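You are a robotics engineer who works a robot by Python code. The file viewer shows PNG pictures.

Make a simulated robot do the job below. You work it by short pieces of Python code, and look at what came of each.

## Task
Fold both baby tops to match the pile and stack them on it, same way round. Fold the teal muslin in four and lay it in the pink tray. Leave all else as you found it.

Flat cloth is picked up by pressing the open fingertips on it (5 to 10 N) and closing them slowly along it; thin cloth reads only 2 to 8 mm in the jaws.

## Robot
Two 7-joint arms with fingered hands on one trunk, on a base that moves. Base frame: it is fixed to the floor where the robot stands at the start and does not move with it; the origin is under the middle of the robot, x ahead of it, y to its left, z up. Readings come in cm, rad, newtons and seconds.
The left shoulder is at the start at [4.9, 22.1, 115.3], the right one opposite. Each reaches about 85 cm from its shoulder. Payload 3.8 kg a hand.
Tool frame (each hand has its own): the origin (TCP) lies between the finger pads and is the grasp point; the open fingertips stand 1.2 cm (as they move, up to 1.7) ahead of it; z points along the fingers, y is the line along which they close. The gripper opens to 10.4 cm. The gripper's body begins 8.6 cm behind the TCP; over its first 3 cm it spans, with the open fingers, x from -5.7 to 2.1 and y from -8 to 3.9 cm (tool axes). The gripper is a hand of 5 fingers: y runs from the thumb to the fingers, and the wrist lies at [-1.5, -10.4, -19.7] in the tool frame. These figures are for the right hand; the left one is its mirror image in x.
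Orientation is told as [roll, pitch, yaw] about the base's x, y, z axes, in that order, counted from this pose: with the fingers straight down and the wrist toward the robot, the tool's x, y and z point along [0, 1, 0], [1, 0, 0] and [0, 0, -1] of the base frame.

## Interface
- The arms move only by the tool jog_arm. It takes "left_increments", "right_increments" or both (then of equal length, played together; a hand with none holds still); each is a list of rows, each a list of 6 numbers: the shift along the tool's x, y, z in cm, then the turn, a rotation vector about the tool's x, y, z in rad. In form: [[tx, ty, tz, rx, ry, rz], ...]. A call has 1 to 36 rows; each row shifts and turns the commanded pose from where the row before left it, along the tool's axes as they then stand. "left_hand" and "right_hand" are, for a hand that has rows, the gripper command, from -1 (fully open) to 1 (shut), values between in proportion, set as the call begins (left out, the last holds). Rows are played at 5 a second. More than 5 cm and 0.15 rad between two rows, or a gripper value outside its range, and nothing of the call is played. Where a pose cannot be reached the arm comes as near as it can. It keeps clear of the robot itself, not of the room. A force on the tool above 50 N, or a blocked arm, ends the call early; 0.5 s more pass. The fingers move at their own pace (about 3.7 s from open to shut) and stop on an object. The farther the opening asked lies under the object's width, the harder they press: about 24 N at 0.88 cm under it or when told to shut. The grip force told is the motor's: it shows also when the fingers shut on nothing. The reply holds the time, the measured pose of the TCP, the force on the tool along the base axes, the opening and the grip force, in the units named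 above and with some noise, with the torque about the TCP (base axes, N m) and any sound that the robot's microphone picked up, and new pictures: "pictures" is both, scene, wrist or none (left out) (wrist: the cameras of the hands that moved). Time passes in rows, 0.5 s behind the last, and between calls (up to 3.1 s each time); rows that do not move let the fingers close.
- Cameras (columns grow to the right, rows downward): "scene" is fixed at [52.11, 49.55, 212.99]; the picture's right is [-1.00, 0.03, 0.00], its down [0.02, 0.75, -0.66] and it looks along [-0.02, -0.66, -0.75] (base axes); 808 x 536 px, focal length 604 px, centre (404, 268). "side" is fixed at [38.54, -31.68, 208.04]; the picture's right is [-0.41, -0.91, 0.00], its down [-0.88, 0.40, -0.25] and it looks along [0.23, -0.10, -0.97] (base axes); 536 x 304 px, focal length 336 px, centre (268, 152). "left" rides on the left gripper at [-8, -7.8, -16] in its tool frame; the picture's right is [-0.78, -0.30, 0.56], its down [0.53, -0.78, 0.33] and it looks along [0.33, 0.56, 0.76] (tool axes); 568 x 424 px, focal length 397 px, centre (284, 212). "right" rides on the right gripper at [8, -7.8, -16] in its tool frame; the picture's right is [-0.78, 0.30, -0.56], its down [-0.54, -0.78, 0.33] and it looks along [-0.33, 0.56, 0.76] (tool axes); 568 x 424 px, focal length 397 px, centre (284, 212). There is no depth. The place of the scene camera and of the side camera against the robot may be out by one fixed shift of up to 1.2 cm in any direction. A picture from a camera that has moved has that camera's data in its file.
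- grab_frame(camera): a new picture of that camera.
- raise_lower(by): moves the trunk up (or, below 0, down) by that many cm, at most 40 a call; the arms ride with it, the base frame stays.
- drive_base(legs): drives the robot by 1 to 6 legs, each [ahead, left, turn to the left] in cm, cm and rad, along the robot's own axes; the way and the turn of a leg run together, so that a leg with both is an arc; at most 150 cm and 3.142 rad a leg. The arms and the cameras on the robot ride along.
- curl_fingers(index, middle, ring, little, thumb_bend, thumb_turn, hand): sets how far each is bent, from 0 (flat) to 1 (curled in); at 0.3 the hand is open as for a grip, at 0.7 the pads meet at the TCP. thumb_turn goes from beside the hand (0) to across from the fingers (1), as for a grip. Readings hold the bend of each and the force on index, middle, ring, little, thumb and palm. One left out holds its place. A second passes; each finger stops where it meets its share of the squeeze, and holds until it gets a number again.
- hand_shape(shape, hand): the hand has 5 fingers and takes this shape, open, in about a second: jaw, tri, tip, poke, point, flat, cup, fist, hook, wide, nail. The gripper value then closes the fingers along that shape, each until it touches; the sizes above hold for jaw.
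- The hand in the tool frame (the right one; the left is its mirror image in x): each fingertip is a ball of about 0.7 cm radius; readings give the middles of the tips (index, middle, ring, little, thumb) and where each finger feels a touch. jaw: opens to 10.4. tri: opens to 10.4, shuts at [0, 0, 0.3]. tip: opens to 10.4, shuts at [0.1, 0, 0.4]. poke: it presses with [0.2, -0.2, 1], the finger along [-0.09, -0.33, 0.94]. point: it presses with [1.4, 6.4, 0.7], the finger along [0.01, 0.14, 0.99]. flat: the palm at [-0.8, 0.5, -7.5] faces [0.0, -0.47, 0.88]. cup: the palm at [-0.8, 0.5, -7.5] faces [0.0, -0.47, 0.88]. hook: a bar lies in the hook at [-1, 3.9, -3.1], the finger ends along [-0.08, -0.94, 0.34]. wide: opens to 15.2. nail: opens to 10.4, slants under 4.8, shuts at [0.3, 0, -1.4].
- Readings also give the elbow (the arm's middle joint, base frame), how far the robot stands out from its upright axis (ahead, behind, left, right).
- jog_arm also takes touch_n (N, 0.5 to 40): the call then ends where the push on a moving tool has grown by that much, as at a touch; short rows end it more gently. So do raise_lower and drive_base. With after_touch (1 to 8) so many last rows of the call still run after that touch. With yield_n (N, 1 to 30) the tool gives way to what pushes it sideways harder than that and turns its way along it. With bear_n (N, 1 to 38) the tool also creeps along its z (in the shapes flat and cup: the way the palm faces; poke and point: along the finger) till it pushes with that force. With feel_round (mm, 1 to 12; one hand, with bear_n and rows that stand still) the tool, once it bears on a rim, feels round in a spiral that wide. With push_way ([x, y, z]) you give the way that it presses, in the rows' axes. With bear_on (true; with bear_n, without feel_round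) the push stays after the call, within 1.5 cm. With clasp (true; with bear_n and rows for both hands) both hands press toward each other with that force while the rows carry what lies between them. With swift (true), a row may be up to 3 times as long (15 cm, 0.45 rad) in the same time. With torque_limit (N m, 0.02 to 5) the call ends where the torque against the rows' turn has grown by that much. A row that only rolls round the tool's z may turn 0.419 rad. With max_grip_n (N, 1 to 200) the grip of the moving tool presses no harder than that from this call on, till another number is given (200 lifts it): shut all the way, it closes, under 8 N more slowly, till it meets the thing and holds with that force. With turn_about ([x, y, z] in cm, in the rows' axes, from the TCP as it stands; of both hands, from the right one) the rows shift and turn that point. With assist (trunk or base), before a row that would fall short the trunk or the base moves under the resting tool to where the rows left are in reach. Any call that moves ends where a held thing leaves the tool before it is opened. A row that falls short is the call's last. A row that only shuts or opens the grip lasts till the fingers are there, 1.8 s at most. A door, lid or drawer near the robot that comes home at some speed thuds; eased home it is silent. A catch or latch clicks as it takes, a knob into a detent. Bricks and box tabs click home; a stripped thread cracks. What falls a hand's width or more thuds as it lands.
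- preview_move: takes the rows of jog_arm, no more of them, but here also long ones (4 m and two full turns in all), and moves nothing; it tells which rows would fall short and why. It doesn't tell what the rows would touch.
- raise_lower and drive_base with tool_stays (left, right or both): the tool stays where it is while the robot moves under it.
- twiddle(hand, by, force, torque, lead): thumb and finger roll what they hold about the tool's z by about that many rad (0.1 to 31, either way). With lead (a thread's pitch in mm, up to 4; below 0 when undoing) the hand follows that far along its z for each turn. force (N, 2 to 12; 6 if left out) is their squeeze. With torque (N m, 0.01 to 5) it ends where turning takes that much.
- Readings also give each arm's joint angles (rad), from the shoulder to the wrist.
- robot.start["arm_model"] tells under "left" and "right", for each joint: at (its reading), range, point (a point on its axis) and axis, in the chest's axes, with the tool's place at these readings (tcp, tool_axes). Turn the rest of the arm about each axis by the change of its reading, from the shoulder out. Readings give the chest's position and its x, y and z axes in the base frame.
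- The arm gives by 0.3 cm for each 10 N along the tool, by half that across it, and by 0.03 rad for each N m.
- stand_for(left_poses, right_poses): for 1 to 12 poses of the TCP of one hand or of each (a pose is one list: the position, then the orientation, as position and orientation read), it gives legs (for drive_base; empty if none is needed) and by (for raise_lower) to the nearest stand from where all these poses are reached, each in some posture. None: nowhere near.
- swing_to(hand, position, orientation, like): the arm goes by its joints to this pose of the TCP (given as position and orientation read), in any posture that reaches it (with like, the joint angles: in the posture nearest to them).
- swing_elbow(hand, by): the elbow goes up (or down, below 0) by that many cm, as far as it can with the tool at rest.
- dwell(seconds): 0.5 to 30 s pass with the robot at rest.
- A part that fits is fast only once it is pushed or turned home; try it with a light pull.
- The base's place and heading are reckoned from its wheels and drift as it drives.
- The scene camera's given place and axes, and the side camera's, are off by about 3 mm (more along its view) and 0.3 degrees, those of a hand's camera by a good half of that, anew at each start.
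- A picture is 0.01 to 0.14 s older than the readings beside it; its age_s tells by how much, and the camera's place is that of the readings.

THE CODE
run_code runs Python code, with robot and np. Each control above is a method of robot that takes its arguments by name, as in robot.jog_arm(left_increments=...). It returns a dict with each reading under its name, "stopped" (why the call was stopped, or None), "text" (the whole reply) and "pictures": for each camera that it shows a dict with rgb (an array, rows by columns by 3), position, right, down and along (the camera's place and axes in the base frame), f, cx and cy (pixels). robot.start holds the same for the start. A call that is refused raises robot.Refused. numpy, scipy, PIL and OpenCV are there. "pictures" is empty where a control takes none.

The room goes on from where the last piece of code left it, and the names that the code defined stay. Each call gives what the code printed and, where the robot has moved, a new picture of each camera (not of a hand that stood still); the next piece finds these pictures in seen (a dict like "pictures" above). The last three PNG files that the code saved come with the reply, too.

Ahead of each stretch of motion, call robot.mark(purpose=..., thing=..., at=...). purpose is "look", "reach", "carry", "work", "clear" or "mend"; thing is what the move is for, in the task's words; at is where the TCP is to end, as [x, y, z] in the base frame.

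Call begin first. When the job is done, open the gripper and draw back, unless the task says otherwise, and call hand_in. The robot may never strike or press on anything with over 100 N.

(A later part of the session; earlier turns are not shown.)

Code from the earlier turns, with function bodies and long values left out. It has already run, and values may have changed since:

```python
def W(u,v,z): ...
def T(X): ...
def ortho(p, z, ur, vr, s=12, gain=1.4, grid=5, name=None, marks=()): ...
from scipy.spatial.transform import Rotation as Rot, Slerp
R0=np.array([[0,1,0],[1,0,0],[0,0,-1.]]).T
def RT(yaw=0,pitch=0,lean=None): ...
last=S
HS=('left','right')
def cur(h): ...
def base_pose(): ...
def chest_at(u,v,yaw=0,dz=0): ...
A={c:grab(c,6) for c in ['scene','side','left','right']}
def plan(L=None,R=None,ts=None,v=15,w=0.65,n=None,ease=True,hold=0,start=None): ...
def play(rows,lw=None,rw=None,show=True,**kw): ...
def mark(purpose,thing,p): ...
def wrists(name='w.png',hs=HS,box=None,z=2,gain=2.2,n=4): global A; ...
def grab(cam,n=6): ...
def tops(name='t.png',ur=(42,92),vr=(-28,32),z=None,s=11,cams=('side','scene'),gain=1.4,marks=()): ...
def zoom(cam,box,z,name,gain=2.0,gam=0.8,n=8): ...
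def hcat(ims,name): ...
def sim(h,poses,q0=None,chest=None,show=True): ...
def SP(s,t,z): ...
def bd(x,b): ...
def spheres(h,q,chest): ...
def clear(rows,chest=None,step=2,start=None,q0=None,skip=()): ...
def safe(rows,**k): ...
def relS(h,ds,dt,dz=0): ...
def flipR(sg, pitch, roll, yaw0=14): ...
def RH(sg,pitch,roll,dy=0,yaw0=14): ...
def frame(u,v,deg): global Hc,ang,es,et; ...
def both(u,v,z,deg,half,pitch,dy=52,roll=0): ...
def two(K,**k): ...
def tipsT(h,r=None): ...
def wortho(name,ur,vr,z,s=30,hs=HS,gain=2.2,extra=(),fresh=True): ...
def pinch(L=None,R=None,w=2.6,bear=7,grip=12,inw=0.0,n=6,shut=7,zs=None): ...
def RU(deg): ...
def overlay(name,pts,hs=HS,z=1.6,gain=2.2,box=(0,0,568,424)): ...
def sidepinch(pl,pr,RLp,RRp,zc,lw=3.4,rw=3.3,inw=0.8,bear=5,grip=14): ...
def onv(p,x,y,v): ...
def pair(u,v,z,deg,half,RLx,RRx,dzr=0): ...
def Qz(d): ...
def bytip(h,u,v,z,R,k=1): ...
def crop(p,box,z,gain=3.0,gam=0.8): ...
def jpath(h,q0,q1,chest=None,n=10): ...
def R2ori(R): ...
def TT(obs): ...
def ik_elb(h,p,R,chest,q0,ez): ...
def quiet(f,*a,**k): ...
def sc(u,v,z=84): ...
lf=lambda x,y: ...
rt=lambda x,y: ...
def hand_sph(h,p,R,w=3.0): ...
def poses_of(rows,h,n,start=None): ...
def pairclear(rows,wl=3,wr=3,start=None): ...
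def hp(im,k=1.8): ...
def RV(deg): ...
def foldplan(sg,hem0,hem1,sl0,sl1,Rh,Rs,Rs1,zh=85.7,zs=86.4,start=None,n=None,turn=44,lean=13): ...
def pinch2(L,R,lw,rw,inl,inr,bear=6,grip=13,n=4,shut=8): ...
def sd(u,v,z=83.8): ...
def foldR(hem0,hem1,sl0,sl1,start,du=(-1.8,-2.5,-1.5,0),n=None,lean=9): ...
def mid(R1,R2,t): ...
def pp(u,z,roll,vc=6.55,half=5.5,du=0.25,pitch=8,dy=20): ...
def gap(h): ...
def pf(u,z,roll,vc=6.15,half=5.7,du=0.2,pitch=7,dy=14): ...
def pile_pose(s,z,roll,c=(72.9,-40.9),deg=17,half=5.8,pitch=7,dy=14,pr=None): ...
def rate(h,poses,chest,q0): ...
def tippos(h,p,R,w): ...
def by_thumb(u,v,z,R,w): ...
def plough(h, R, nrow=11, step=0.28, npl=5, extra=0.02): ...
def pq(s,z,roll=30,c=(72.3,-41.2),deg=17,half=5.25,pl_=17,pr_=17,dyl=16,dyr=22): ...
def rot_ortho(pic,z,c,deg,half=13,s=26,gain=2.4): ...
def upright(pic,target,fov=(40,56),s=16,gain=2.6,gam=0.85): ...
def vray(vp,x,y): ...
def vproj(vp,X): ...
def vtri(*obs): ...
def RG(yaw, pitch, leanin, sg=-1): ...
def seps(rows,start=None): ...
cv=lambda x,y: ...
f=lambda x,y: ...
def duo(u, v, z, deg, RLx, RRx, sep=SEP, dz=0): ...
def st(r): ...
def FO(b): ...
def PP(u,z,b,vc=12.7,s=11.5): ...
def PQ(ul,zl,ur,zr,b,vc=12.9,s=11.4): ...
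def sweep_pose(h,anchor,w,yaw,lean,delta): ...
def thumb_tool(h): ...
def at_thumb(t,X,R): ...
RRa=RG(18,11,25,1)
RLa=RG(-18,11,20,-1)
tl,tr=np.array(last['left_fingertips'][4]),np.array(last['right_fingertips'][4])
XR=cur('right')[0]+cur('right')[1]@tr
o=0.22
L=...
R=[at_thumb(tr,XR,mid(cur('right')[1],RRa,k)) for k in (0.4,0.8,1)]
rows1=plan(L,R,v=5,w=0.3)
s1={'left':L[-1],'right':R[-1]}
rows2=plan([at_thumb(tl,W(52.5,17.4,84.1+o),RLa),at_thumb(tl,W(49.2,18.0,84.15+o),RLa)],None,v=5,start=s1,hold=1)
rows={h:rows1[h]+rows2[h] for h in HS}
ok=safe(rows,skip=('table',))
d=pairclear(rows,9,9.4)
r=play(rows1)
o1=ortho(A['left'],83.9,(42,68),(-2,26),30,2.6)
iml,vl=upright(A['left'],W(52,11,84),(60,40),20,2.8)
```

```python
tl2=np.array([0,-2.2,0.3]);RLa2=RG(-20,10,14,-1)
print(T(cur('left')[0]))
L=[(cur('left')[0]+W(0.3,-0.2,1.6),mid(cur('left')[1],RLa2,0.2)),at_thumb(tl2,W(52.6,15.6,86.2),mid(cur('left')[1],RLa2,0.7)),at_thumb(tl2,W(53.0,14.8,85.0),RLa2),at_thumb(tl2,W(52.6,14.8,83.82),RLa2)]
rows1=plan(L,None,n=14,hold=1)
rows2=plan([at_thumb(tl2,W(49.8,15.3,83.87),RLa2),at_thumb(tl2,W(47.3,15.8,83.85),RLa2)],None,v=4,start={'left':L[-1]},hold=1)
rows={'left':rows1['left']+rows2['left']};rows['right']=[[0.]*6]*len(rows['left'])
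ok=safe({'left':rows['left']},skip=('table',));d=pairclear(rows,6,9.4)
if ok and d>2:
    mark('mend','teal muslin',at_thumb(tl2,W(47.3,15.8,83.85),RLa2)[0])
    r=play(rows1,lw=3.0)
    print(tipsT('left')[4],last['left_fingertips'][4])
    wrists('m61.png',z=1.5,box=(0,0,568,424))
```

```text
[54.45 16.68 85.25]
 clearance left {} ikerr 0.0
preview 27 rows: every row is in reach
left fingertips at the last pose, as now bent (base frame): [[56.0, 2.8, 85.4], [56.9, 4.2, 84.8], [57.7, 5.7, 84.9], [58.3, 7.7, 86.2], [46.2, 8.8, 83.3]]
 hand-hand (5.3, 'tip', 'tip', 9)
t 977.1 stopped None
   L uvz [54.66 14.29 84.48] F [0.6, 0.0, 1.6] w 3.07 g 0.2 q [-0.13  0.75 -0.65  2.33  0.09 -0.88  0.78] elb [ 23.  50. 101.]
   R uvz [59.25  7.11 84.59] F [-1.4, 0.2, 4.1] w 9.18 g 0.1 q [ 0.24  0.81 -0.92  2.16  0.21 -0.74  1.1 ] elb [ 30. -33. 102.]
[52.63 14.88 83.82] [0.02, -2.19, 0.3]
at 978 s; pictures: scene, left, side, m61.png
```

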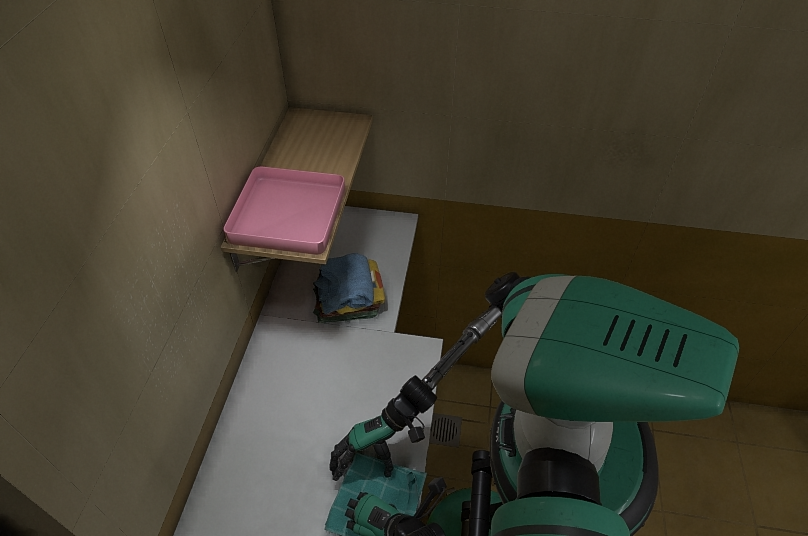

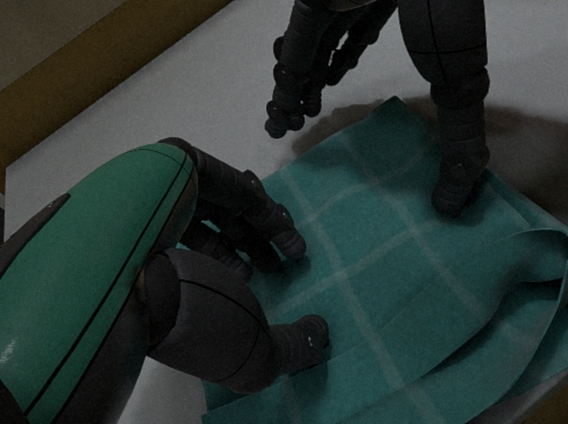

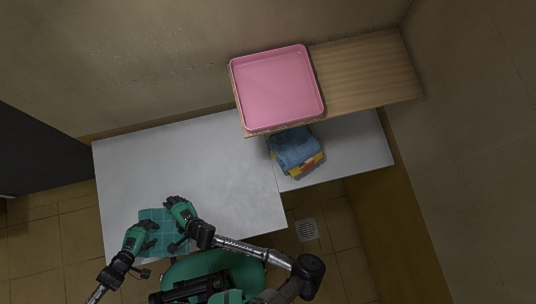

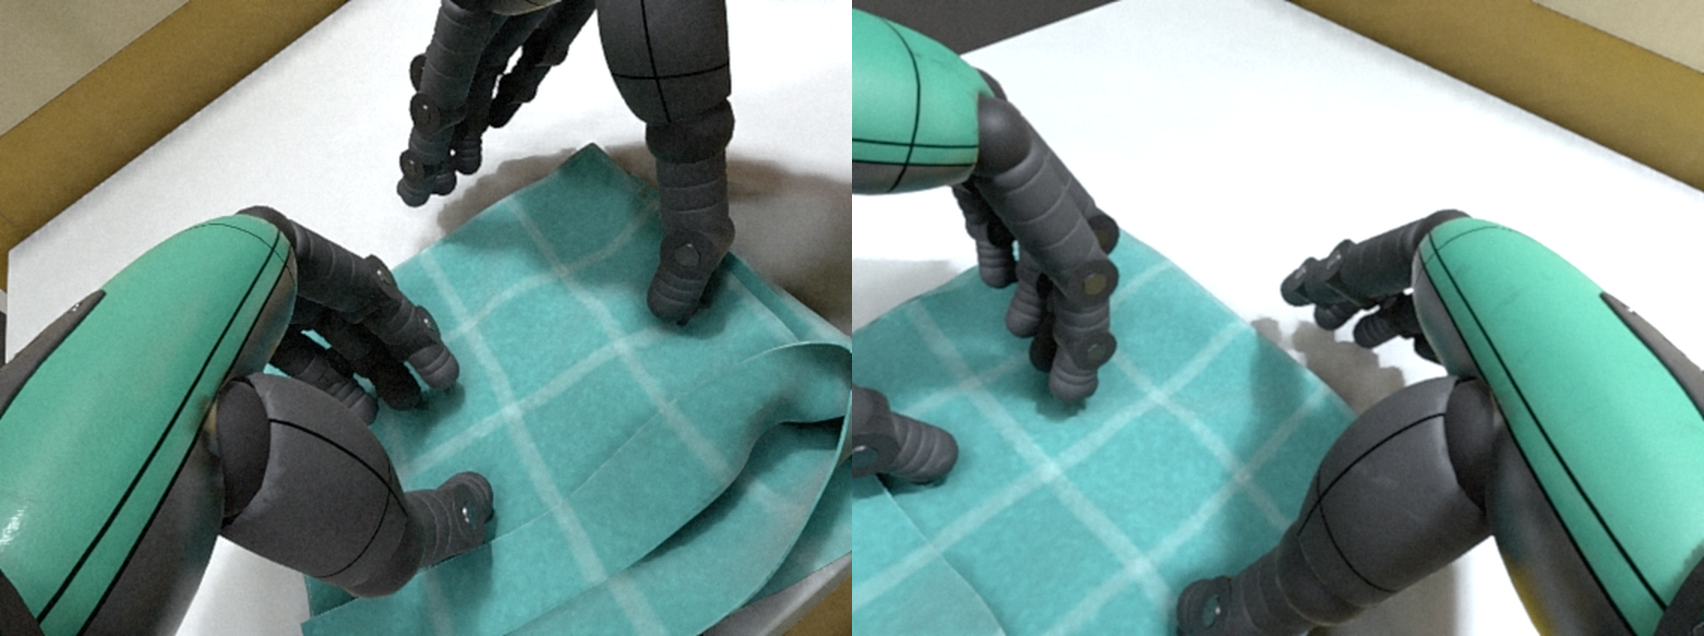

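```python
p0,R0_=cur('left')
rows=plan([(p0+W(-0.8,0.15,0.06),R0_),(p0+W(-3,0.55,0.12),R0_),(p0+W(-5.6,1.05,0.12),R0_)],None,v=4,hold=1)
mark('work','teal muslin',p0+W(-5.6,1.05,0.12))
play(rows)
print(tipsT('left')[4])
wrists('m62.png',z=1.5,box=(0,0,568,424))
tops('m63.png',ur=(42,70),vr=(-2,26),z=83.9,s=24)
```

```text
t 981.3 stopped None
   L uvz [49.05 15.31 84.66] F [0.6, 0.0, 1.6] w 2.82 g 0.0 q [-0.35  0.85 -0.61  2.46 -0.07 -0.82  0.88] elb [ 19.  52. 104.]
   R uvz [59.25  7.12 84.59] F [-1.2, 0.3, 4.3] w 9.14 g 0.0 q [ 0.24  0.81 -0.92  2.16  0.21 -0.74  1.1 ] elb [ 30. -33. 102.]
[46.92 15.86 83.98]
at 983 s; pictures: scene, left, side, m62.png, m63.png
```

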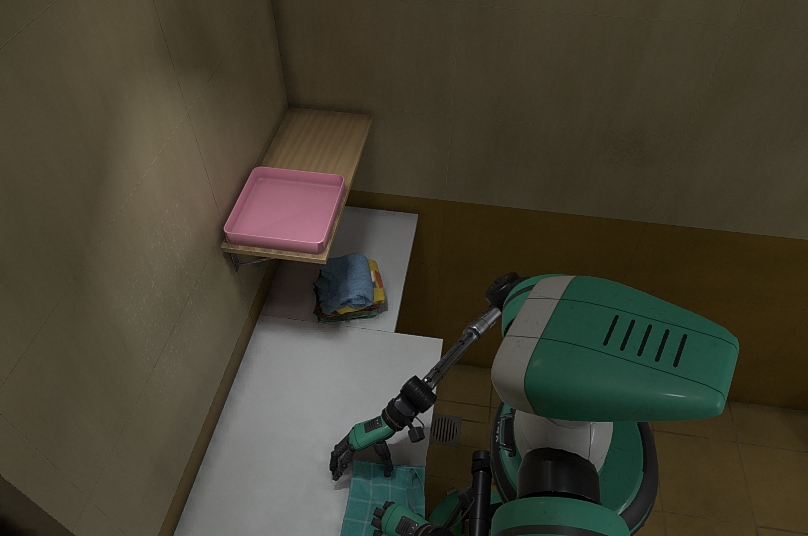

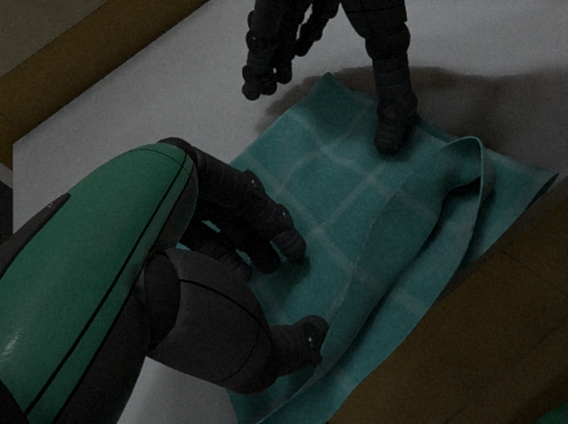

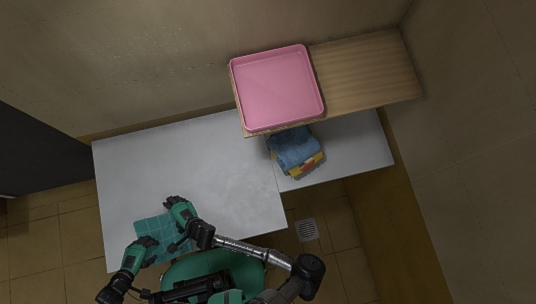

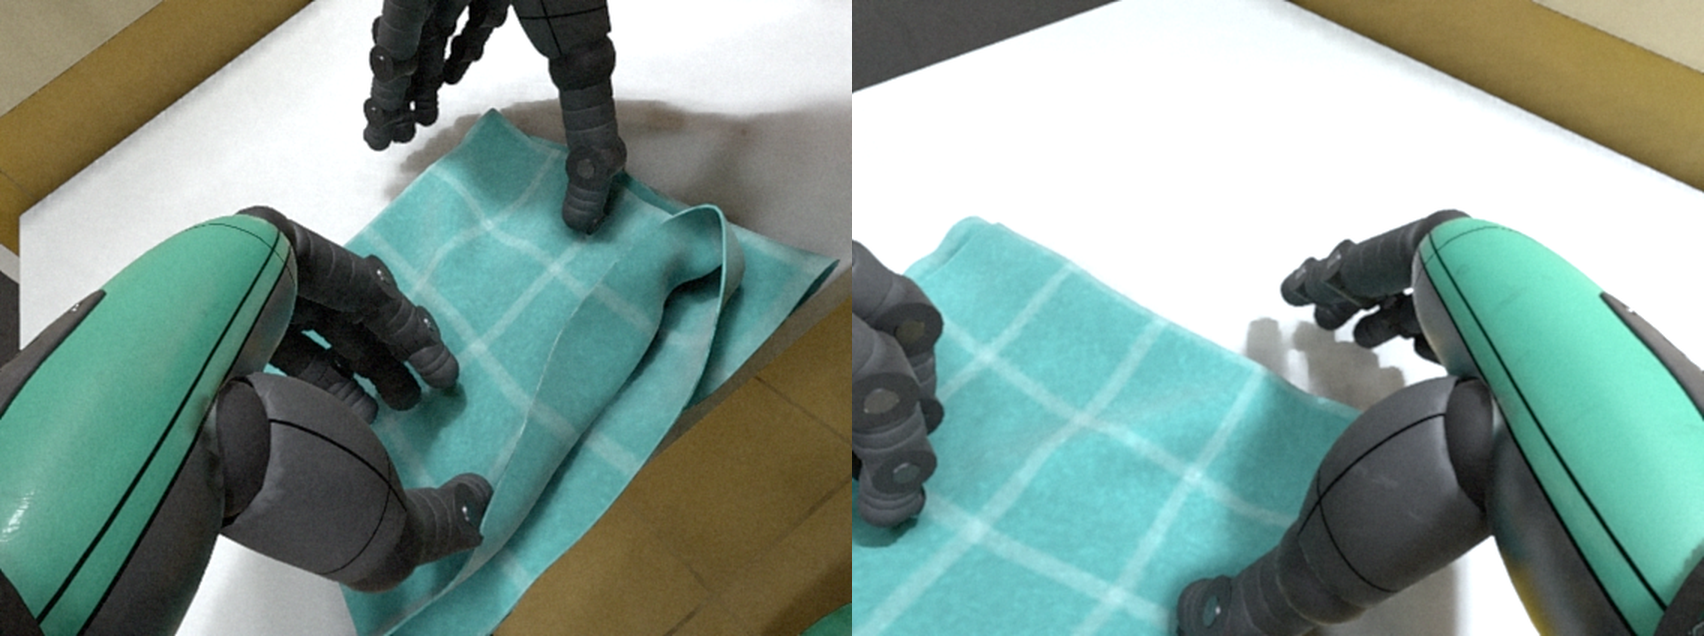

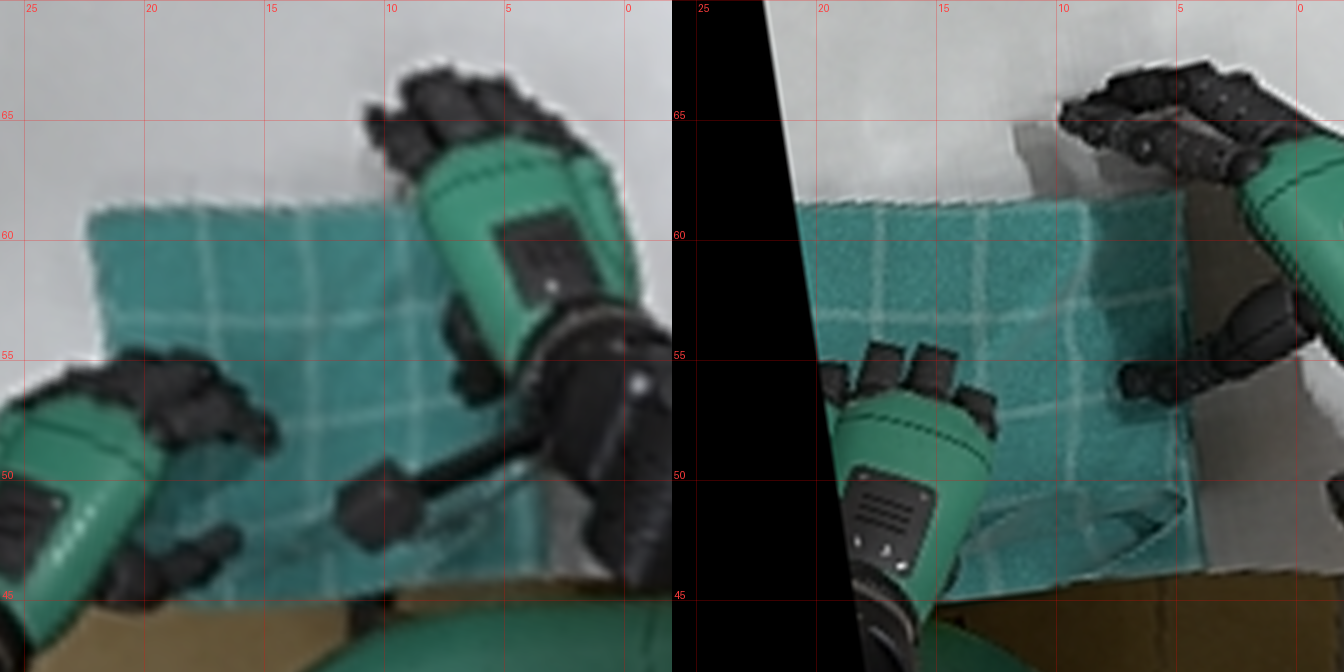

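```python
tl2=np.array(last['left_fingertips'][4]);tr=np.array(last['right_fingertips'][4])
RLb=RG(-20,4.6,13,-1)
rowsA=plan([at_thumb(tl2,W(47.3,15.85,83.8),RLb)],None,n=4,hold=3)
o=0.3
R=[at_thumb(tr,W(53.2,6.0,84.7+o),RRa),at_thumb(tr,W(50.3,5.9,84.75+o),RRa),at_thumb(tr,W(48.0,5.8,84.4+o),RRa),at_thumb(tr,W(46.4,5.7,84.0+o),RRa)]
rowsB=plan(None,R,v=4,hold=1)
rr={'left':[[0.]*6]*len(rowsB['right']),'right':rowsB['right']}
ok=safe(rowsB,skip=('table',));d=pairclear(rr,3,9.2,{'left':at_thumb(tl2,W(47.3,15.85,83.8),RLb),'right':cur('right')})
if ok and d>2:
    mark('work','teal muslin',R[-1][0])
    play(rowsA,bear_n=5,show=False);print([x.round(2) for x in tipsT('left')],last['left_wrist_force'],last['left_moment'])
    play(rowsB);print(tipsT('right')[4])
    wrists('m64.png',z=1.5,box=(0,0,568,424))
    tops('m65.png',ur=(40,68),vr=(-2,26),z=83.9,s=24)
```

```text
clearance right {} ikerr 0.0
preview 22 rows: every row is in reach
right fingertips at the last pose, as now bent (base frame): [[57.8, -1.6, 86.1], [58.2, -3.1, 85.3], [58.3, -4.8, 84.9], [58.0, -6.9, 85.8], [46.8, -2.8, 83.9]]
 hand-hand (4.7, 'cam', 'cam', 21)
[array([51.35, 13.85, 84.25]), array([51.96, 15.33, 83.84]), array([52.46, 16.89, 83.87]), array([53.16, 18.53, 84.75]), array([47.25, 15.79, 83.85])] [-0.5, 0.7, 4.4] [0.04, 0.15, -0.03]
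t 991.7 stopped None
   L uvz [49.46 15.16 84.31] F [-0.2, 0.0, 3.7] w 3.13 g 0.0 q [-0.24  0.83 -0.65  2.44  0.08 -0.95  0.81] elb [ 21.  51. 103.]
   R uvz [51.85  6.91 85.07] F [0.0, 0.5, -1.0] w 9.73 g 0.1 q [-0.01  0.88 -0.88  2.35 -0.06 -0.75  1.21] elb [ 25. -34. 103.]
[46.36  5.66 83.81]
at 992 s; pictures: scene, right, left, side, m64.png, m65.png
```

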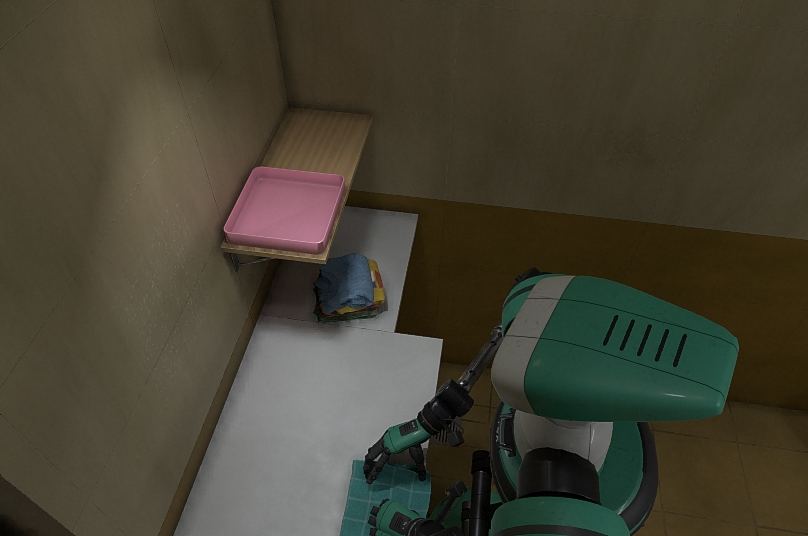

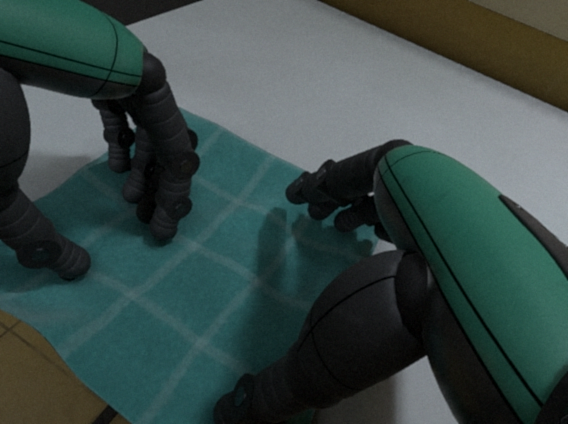

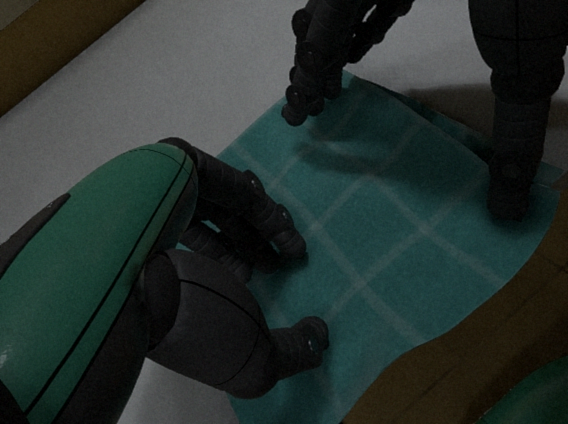

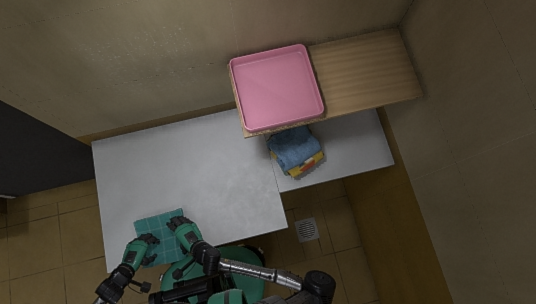

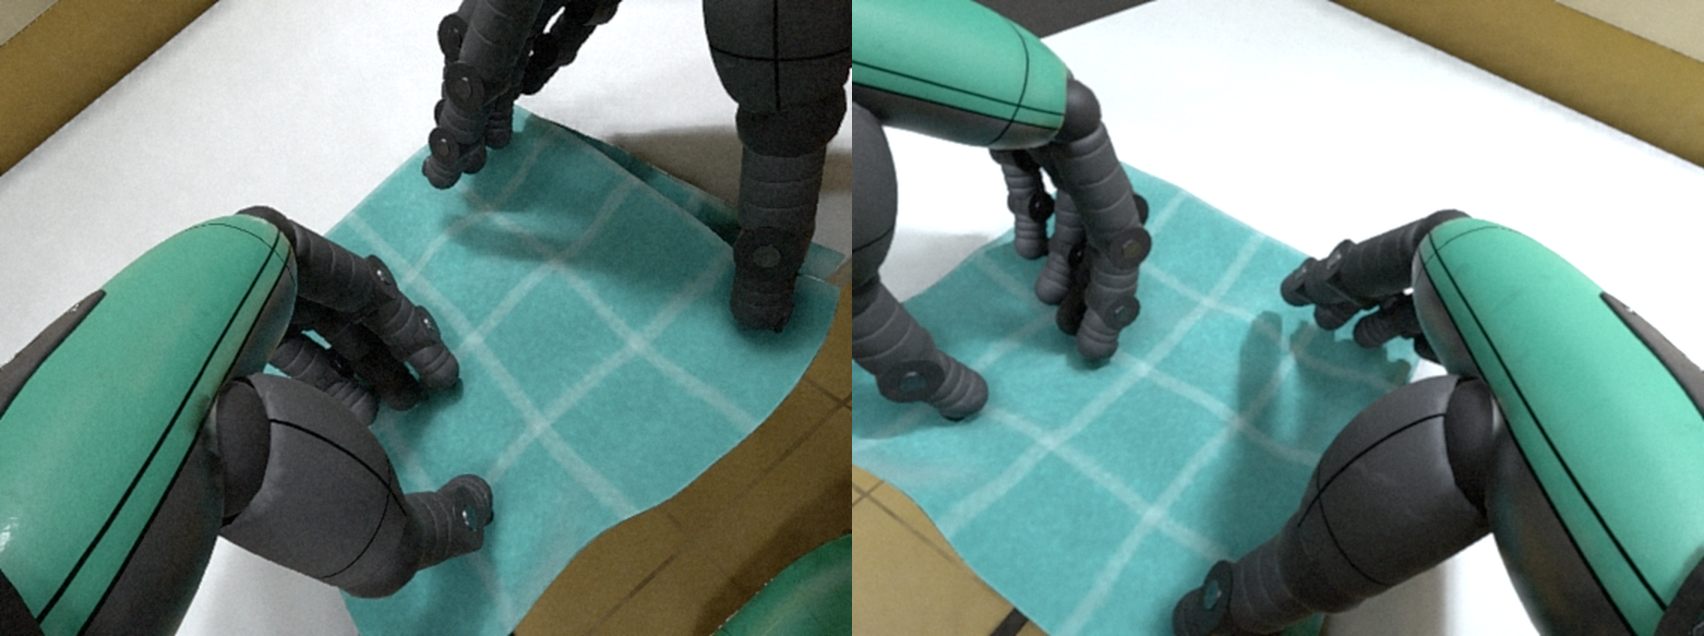

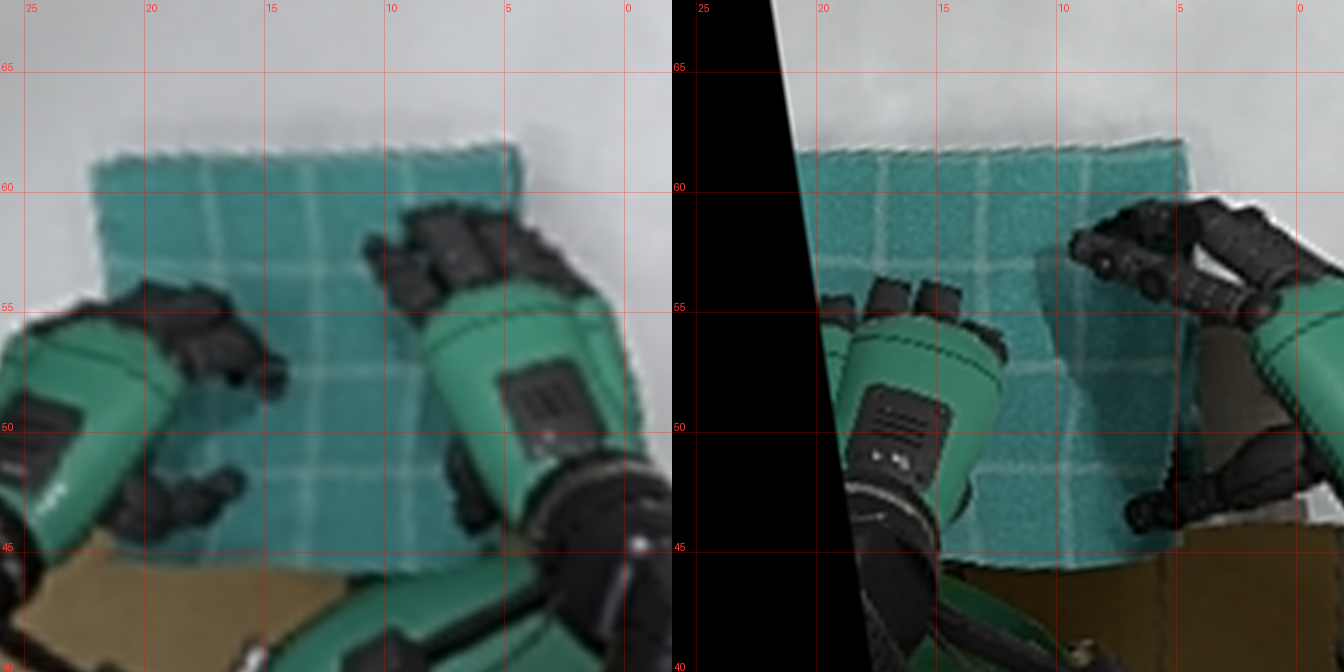

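```python
print(base_pose() if callable(base_pose) else base_pose, T(np.array(last['chest position'])),last['trunk travel left (down, up)'])
def HP(p,yaw=22,out=12): return RT(-yaw,0,lean=(p,-out)),RT(yaw,0,lean=(p,out))
for p,yaw,out in [(45,22,12),(45,25,6),(45,30,0),(25,22,12),(25,30,5),(25,35,0)]:
    a,c=HP(p,yaw,out)
    s0={'left':(W(44.7,18.9,83.9),a),'right':(W(44.7,7.2,83.9),c)}
    print(p,yaw,out,end=' ');pairclear({h:[[0.]*6] for h in HS},5,5,s0)
    print('   ',[T(s0['right'][0]+c@np.array(x)).round(1) for x in ([0,-.8,.3],[.6,.7,.4],[-1.1,.7,.4],[-2.7,.8,0],[-4.2,1,-1.2])],'y',T(c[:,1]).round(2))
```

```text
(array([23.17,  4.82,  0.  ]), -0.184) [ 20.71   8.93 123.68] [-30.8, 14.8]
45 22 12  hand-hand (2.1, 'cam', 'cam', 0)
    [array([44.4,  7. , 83.1]), array([45.2,  8. , 84.1]), array([45.8,  6.5, 84.2]), array([46.1,  4.9, 84.7]), array([45.9,  3.3, 85.8])] y [0.63 0.29 0.72]
45 25 6  hand-hand (0.8, 'cam', 'cam', 0)
    [array([44.4,  6.9, 83.1]), array([45.2,  8.1, 84. ]), array([45.8,  6.5, 84.3]), array([46.1,  5. , 85. ]), array([45.9,  3.6, 86.3])] y [0.62 0.39 0.68]
45 30 0  hand-hand (0.4, 'cam', 'cam', 0)
    [array([44.4,  6.8, 83.2]), array([45.2,  8.1, 83.8]), array([45.8,  6.6, 84.4]), array([46.1,  5.3, 85.3]), array([45.9,  4.1, 86.8])] y [0.61 0.5  0.61]
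25 22 12  hand-hand (3.3, 'cam', 'cam', 0)
    [array([44.2,  7. , 83.3]), array([45.2,  8.1, 83.9]), array([45.9,  6.5, 83.8]), array([46.4,  5. , 84.2]), array([46.6,  3.4, 85.3])] y [0.82 0.33 0.46]
25 30 5  hand-hand (2.9, 'cam', 'cam', 0)
    [array([44.2,  6.8, 83.3]), array([45.1,  8.1, 83.7]), array([45.9,  6.6, 84. ]), array([46.6,  5.2, 84.6]), array([46.9,  3.9, 86. ])] y [0.78 0.48 0.41]
25 35 0  hand-hand (2.4, 'cam', 'cam', 0)
    [array([44.2,  6.7, 83.4]), array([45.1,  8.1, 83.6]), array([46. ,  6.7, 84. ]), array([46.7,  5.4, 84.8]), array([47.1,  4.3, 86.4])] y [0.74 0.57 0.35]
at 992 s; pictures: none, as the robot has not moved
```

```python
def HV(p,s=25,yaw=0):
    out=[]
    for m in (-1,1):
        R=RT(m*yaw,p)@Rot.from_rotvec([0,m*np.radians(s),0]).as_matrix();out.append(R)
    return out
a,c=HV(45);print(T(c[:,2]).round(2),T(a[:,2]).round(2))
for s in (22,25,28):
    a,c=HV(45,s);pairclear({h:[[0.]*6] for h in HS},5,5,{'left':(W(44.7,18.9,84),a),'right':(W(44.7,7.2,84),c)})
def PV(u,vc,z,p,sep=11.7,s=25):
    a,c=HV(p,s);return (W(u,vc+sep/2,z),a),(W(u,vc-sep/2,z),c)
ch=chest_at(5,13)
q0={h:last[h+'_joint angles'] for h in HS}
seq=[PV(35,13,89,20),PV(39.5,13,83.5,45),PV(44.7,13,84.1,45),PV(46,13,92,40),PV(48,13,102,30)]
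qq={}
for i,h in enumerate(HS): qq[h]=sim(h,[x[i] for x in seq],q0[h],ch)
ch2=chest_at(20,-16,0,14)
seq2=[PV(62,-37,138,35),PV(80,-37,138,38),PV(89.5,-37,133,40),PV(85,-37,128,38),PV(80.3,-37,122.3,35),PV(73,-37,128,35)]
for i,h in enumerate(HS):
    sim(h,[x[i] for x in seq2],qq[h],ch2);print(rate(h,[x[i] for x in seq2],ch2,qq[h]))
print(robot.stand_for(left_poses=[list(x[0][0])+list(Rot.from_matrix(x[0][1]@R0.T).as_euler('xyz')) for x in seq[1:3]],right_poses=[list(x[1][0])+list(Rot.from_matrix(x[1][1]@R0.T).as_euler('xyz')) for x in seq[1:3]]))
```

```text
[ 0.64  0.42 -0.64] [ 0.64 -0.42 -0.64]
 hand-hand (3.7, 'cam', 'cam', 0)
 hand-hand (5.7, 'cam', 'cam', 0)
 hand-hand (7.6, 'cam', 'cam', 0)
[35. 19. 89.] q [-0.15  0.99 -0.89  2.49 -0.58 -0.88  1.63] err 0.0 elb [  6.  58. 106.] wr [ 19.  29. 102.]
[40. 19. 84.] q [-0.03  0.86 -1.1   2.03 -1.5  -0.83  2.28] err 0.0 elb [  7.  55. 102.] wr [20. 29. 88.]
[45. 19. 84.] q [-0.04  0.76 -0.92  1.97 -1.45 -0.65  2.23] err 0.0 elb [  7.  54. 101.] wr [25. 29. 89.]
[46. 19. 92.] q [-0.16  0.72 -0.65  2.25 -0.81 -0.56  1.58] err 0.0 elb [  5.  53. 100.] wr [27. 29. 98.]
[ 48.  19. 102.] q [ 0.14  0.75 -0.58  2.47 -0.04 -0.96  1.14] err 0.0 elb [ 12.  54. 101.] wr [ 30.  29. 112.]
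[35.  7. 89.] q [-0.14  1.   -0.9   2.49 -0.58 -0.88  1.65] err 0.0 elb [  6. -32. 106.] wr [ 19.  -3. 102.]
[40.  7. 84.] q [-0.03  0.86 -1.1   2.03 -1.5  -0.84  2.28] err 0.0 elb [  7. -30. 102.] wr [20. -3. 88.]
[45.  7. 84.] q [-0.05  0.76 -0.92  1.97 -1.45 -0.66  2.23] err 0.0 elb [  7. -28. 101.] wr [25. -3. 89.]
[46.  7. 92.] q [-0.16  0.73 -0.65  2.25 -0.82 -0.56  1.59] err 0.0 elb [  5. -27. 100.] wr [27. -3. 98.]
[ 48.   7. 102.] q [ 0.14  0.75 -0.57  2.47 -0.04 -0.96  1.14] err 0.0 elb [ 12. -28. 101.] wr [ 30.  -3. 112.]
[ 62. -31. 138.] q [ 1.89  0.26 -1.48  2.12  0.55 -1.52  1.92] err 0.0 elb [ 51.  11. 145.] wr [ 44. -21. 146.]
[ 80. -31. 138.] q [ 1.56  0.19 -1.28  1.58  0.31 -1.11  1.49] err 0.0 elb [ 52.   9. 136.] wr [ 61. -21. 145.]
[ 90. -31. 133.] q [ 1.48  0.06 -1.29  1.16  0.2  -0.78  1.45] err 0.0 elb [ 52.   5. 134.] wr [ 70. -21. 139.]
[ 85. -31. 128.] q [ 1.32  0.13 -1.25  1.39  0.08 -0.91  1.48] err 0.0 elb [ 51.   7. 129.] wr [ 66. -21. 135.]
[ 80. -31. 122.] q [ 1.14  0.17 -1.22  1.56 -0.04 -1.    1.48] err 0.0 elb [ 49.   8. 125.] wr [ 62. -21. 130.]
[ 73. -31. 128.] q [ 1.2   0.21 -1.22  1.85  0.04 -1.27  1.48] err 0.0 elb [ 50.  10. 126.] wr [ 55. -21. 136.]
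((np.float64(0.8), 'thumb', 'tray'), np.float64(0.0), array([ 1.2 ,  0.21, -1.22,  1.85,  0.04, -1.27,  1.48]))
[ 62. -43. 138.] q [-0.07  0.98  0.73  2.45  1.28 -1.07  0.57] err 0.0 elb [ 23. -63. 123.] wr [ 44. -53. 146.]
[ 80. -43. 138.] q [ 0.78  1.04 -0.28  1.87  1.12 -0.79  0.5 ] err 0.0 elb [ 35. -63. 128.] wr [ 61. -53. 145.]
[ 90. -43. 133.] q [ 0.93  0.78 -0.42  1.48  1.11 -0.66  0.2 ] err 0.0 elb [ 41. -58. 126.] wr [ 70. -53. 139.]
[ 85. -43. 128.] q [ 0.7   0.92 -0.38  1.68  1.08 -0.59  0.34] err 0.0 elb [ 36. -61. 124.] wr [ 66. -53. 135.]
[ 80. -43. 122.] q [ 0.5   1.11 -0.42  1.85  1.   -0.43  0.56] err 0.0 elb [ 31. -64. 126.] wr [ 62. -53. 130.]
[ 73. -43. 128.] q [ 0.64  1.61 -0.63  2.15  0.77 -0.27  1.2 ] err 0.0 elb [ 25. -67. 138.] wr [ 55. -53. 136.]
((np.float64(0.8), 'thumb', 'tray'), np.float64(0.0), array([ 0.64,  1.61, -0.63,  2.15,  0.77, -0.27,  1.2 ]))
{'stopped': None, 'text': 'legs: [[-15.0, 0.0, 0.0]]\nby: 0.0', 'legs': [[-15.0, 0.0, 0.0]], 'by': 0.0, 'pictures': {}}
at 992 s; pictures: scene, side
```

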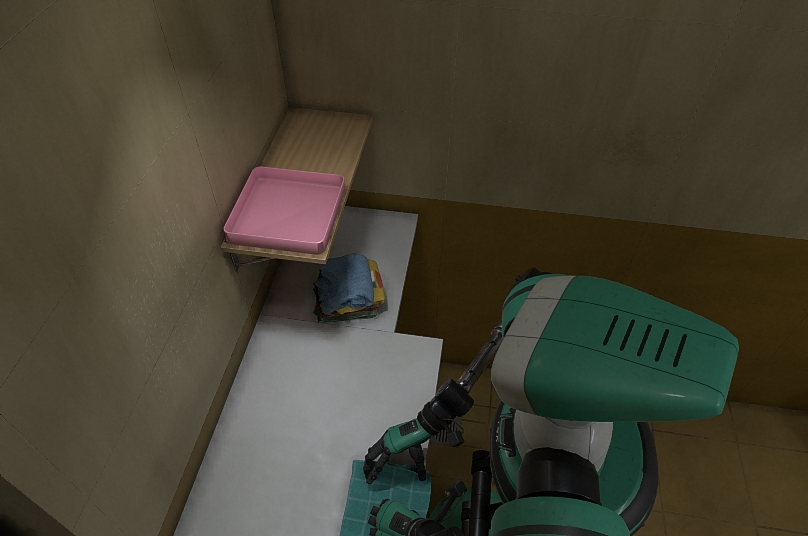

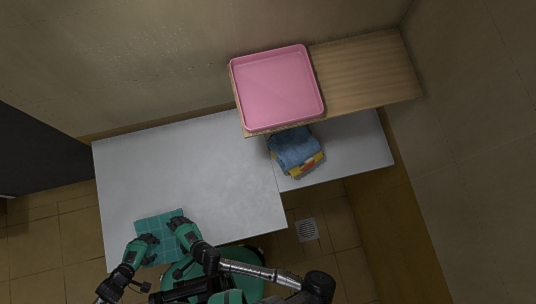

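```python
def at_mid(h,X,R):
    t=np.array(last[h+'_fingertips'][1]);return (X-R@t,R)
RLc,RRc=RG(-20,-2,12,-1),RG(18,1,17,1)
print([x.round(1) for x in tipsT('left')],[x.round(1) for x in tipsT('right')])
mL=tipsT('left')[1];mR=tipsT('right')[1]
L=[at_mid('left',W(mL[0],mL[1],83.9),RLc)];R=[at_mid('right',W(mR[0],mR[1]+0.4,84.0),RRc)]
rows1=plan(L,R,n=6,hold=2)
s1={'left':L[-1],'right':R[-1]}
rows2=plan([(L[-1][0]+W(-2.8,0,0),RLc)],[(R[-1][0]+W(-3.1,0,0),RRc)],v=4,start=s1,hold=1)
rows={h:rows1[h]+rows2[h] for h in HS}
ok=safe(rows,skip=('table',));d=pairclear(rows,3,9.5)
if ok and d>2:
    mark('carry','teal muslin',R[-1][0]+W(-3.1,0,0))
    play(rows1,bear_n=4,show=False);print([x.round(1) for x in tipsT('left')],[x.round(1) for x in tipsT('right')],last['left_wrist_force'],last['right_wrist_force'])
    play(rows2,bear_n=4)
    wrists('m66.png',z=1.5,box=(0,0,568,424))
    tops('m67.png',ur=(38,66),vr=(-2,26),z=83.7,s=24)
```

```text
[array([51.4, 13.8, 84.2]), array([52. , 15.3, 83.8]), array([52.5, 16.9, 83.8]), array([53.2, 18.5, 84.7]), array([47.3, 15.8, 83.8])] [array([57.1,  8.9, 86.1]), array([57.8,  7.5, 85.4]), array([58.2,  5.8, 84.9]), array([58.2,  3.7, 85.8]), array([46.4,  5.7, 83.8])]
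 clearance left {} ikerr 0.0
 clearance right {} ikerr 0.0
preview 14 rows: every row is in reach
left fingertips at the last pose, as now bent (base frame): [[50.2, 4.9, 84.1], [51.1, 6.3, 83.8], [52.0, 7.7, 83.9], [53.1, 9.0, 84.7], [46.7, 7.7, 84.3]]
right fingertips at the last pose, as now bent (base frame): [[54.9, -0.6, 84.5], [55.2, -2.2, 83.9], [55.4, -3.9, 83.8], [55.4, -5.9, 85.1], [43.5, -2.7, 84.2]]
 hand-hand (1.4, 'cam', 'cam', 13)
at 992 s; pictures: scene, side
```

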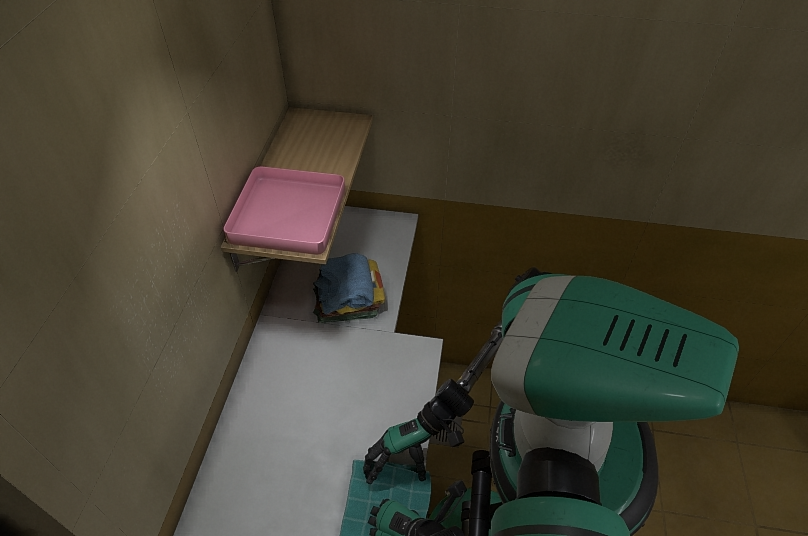

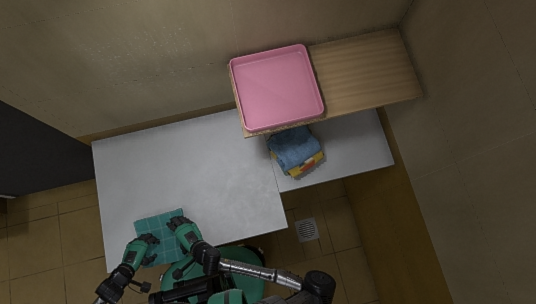

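```python
RLc,RRc=RG(-20,0,15,-1),RG(18,3,23,1)
def at_ring(h,X,R):
    t=np.array(last[h+'_fingertips'][2]);return (X-R@t,R)
gL=tipsT('left')[2];gR=tipsT('right')[2]
L=[at_ring('left',W(gL[0],gL[1],83.9),RLc)];R=[at_ring('right',W(gR[0],gR[1]+0.7,83.9),RRc)]
rows1=plan(L,R,n=6,hold=2)
s1={'left':L[-1],'right':R[-1]}
rows2=plan([(L[-1][0]+W(-2.8,0,0),RLc)],[(R[-1][0]+W(-3.1,0,0),RRc)],v=4,start=s1,hold=1)
rows={h:rows1[h]+rows2[h] for h in HS}
ok=safe(rows,skip=('table',));d=pairclear(rows,3,9.5)
if ok and d>2:
    mark('carry','teal muslin',R[-1][0]+W(-3.1,0,0))
    play(rows1,bear_n=4,show=False);print([x.round(1) for x in tipsT('left')],[x.round(1) for x in tipsT('right')],last['left_wrist_force'],last['right_wrist_force'])
    play(rows2,bear_n=4)
    wrists('m66.png',z=1.5,box=(0,0,568,424))
    tops('m67.png',ur=(38,66),vr=(-2,26),z=83.7,s=24)
```

```text
clearance left {} ikerr 0.0
 clearance right {} ikerr 0.0
preview 14 rows: every row is in reach
left fingertips at the last pose, as now bent (base frame): [[50.2, 4.9, 84.2], [51.1, 6.3, 83.8], [52.0, 7.7, 83.8], [53.0, 9.1, 84.6], [46.6, 7.7, 84.2]]
right fingertips at the last pose, as now bent (base frame): [[54.9, -0.4, 84.9], [55.2, -1.9, 84.2], [55.4, -3.6, 83.9], [55.3, -5.7, 85.0], [43.5, -2.3, 84.2]]
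 hand-hand (4.0, 'cam', 'cam', 10)
[array([51.4, 13.8, 84.2]), array([51.8, 15.4, 83.9]), array([52.6, 17. , 83.8]), array([53.4, 18.4, 84.6]), array([47.3, 15.8, 84. ])] [array([57.1,  9.9, 84.6]), array([57.8,  8.6, 83.8]), array([58.3,  7. , 83.6]), array([58.5,  4.8, 84.5]), array([46.3,  5.9, 83.7])] [0.9, -0.6, 4.4] [-0.8, -0.3, 4.0]
t 995.4 stopped None
   L uvz [46.73 15.27 84.46] F [0.9, -0.3, 4.4] w 2.82 g 0.1 q [-0.26  0.87 -0.65  2.49  0.14 -0.99  0.82] elb [ 21.  52. 104.]
   R uvz [48.9   7.59 84.22] F [0.9, 0.1, 4.3] w 9.83 g 0.1 q [ 0.05  0.87 -0.95  2.38  0.07 -0.88  1.12] elb [ 26. -34. 103.]
at 996 s; pictures: scene, right, left, side, m66.png, m67.png
```

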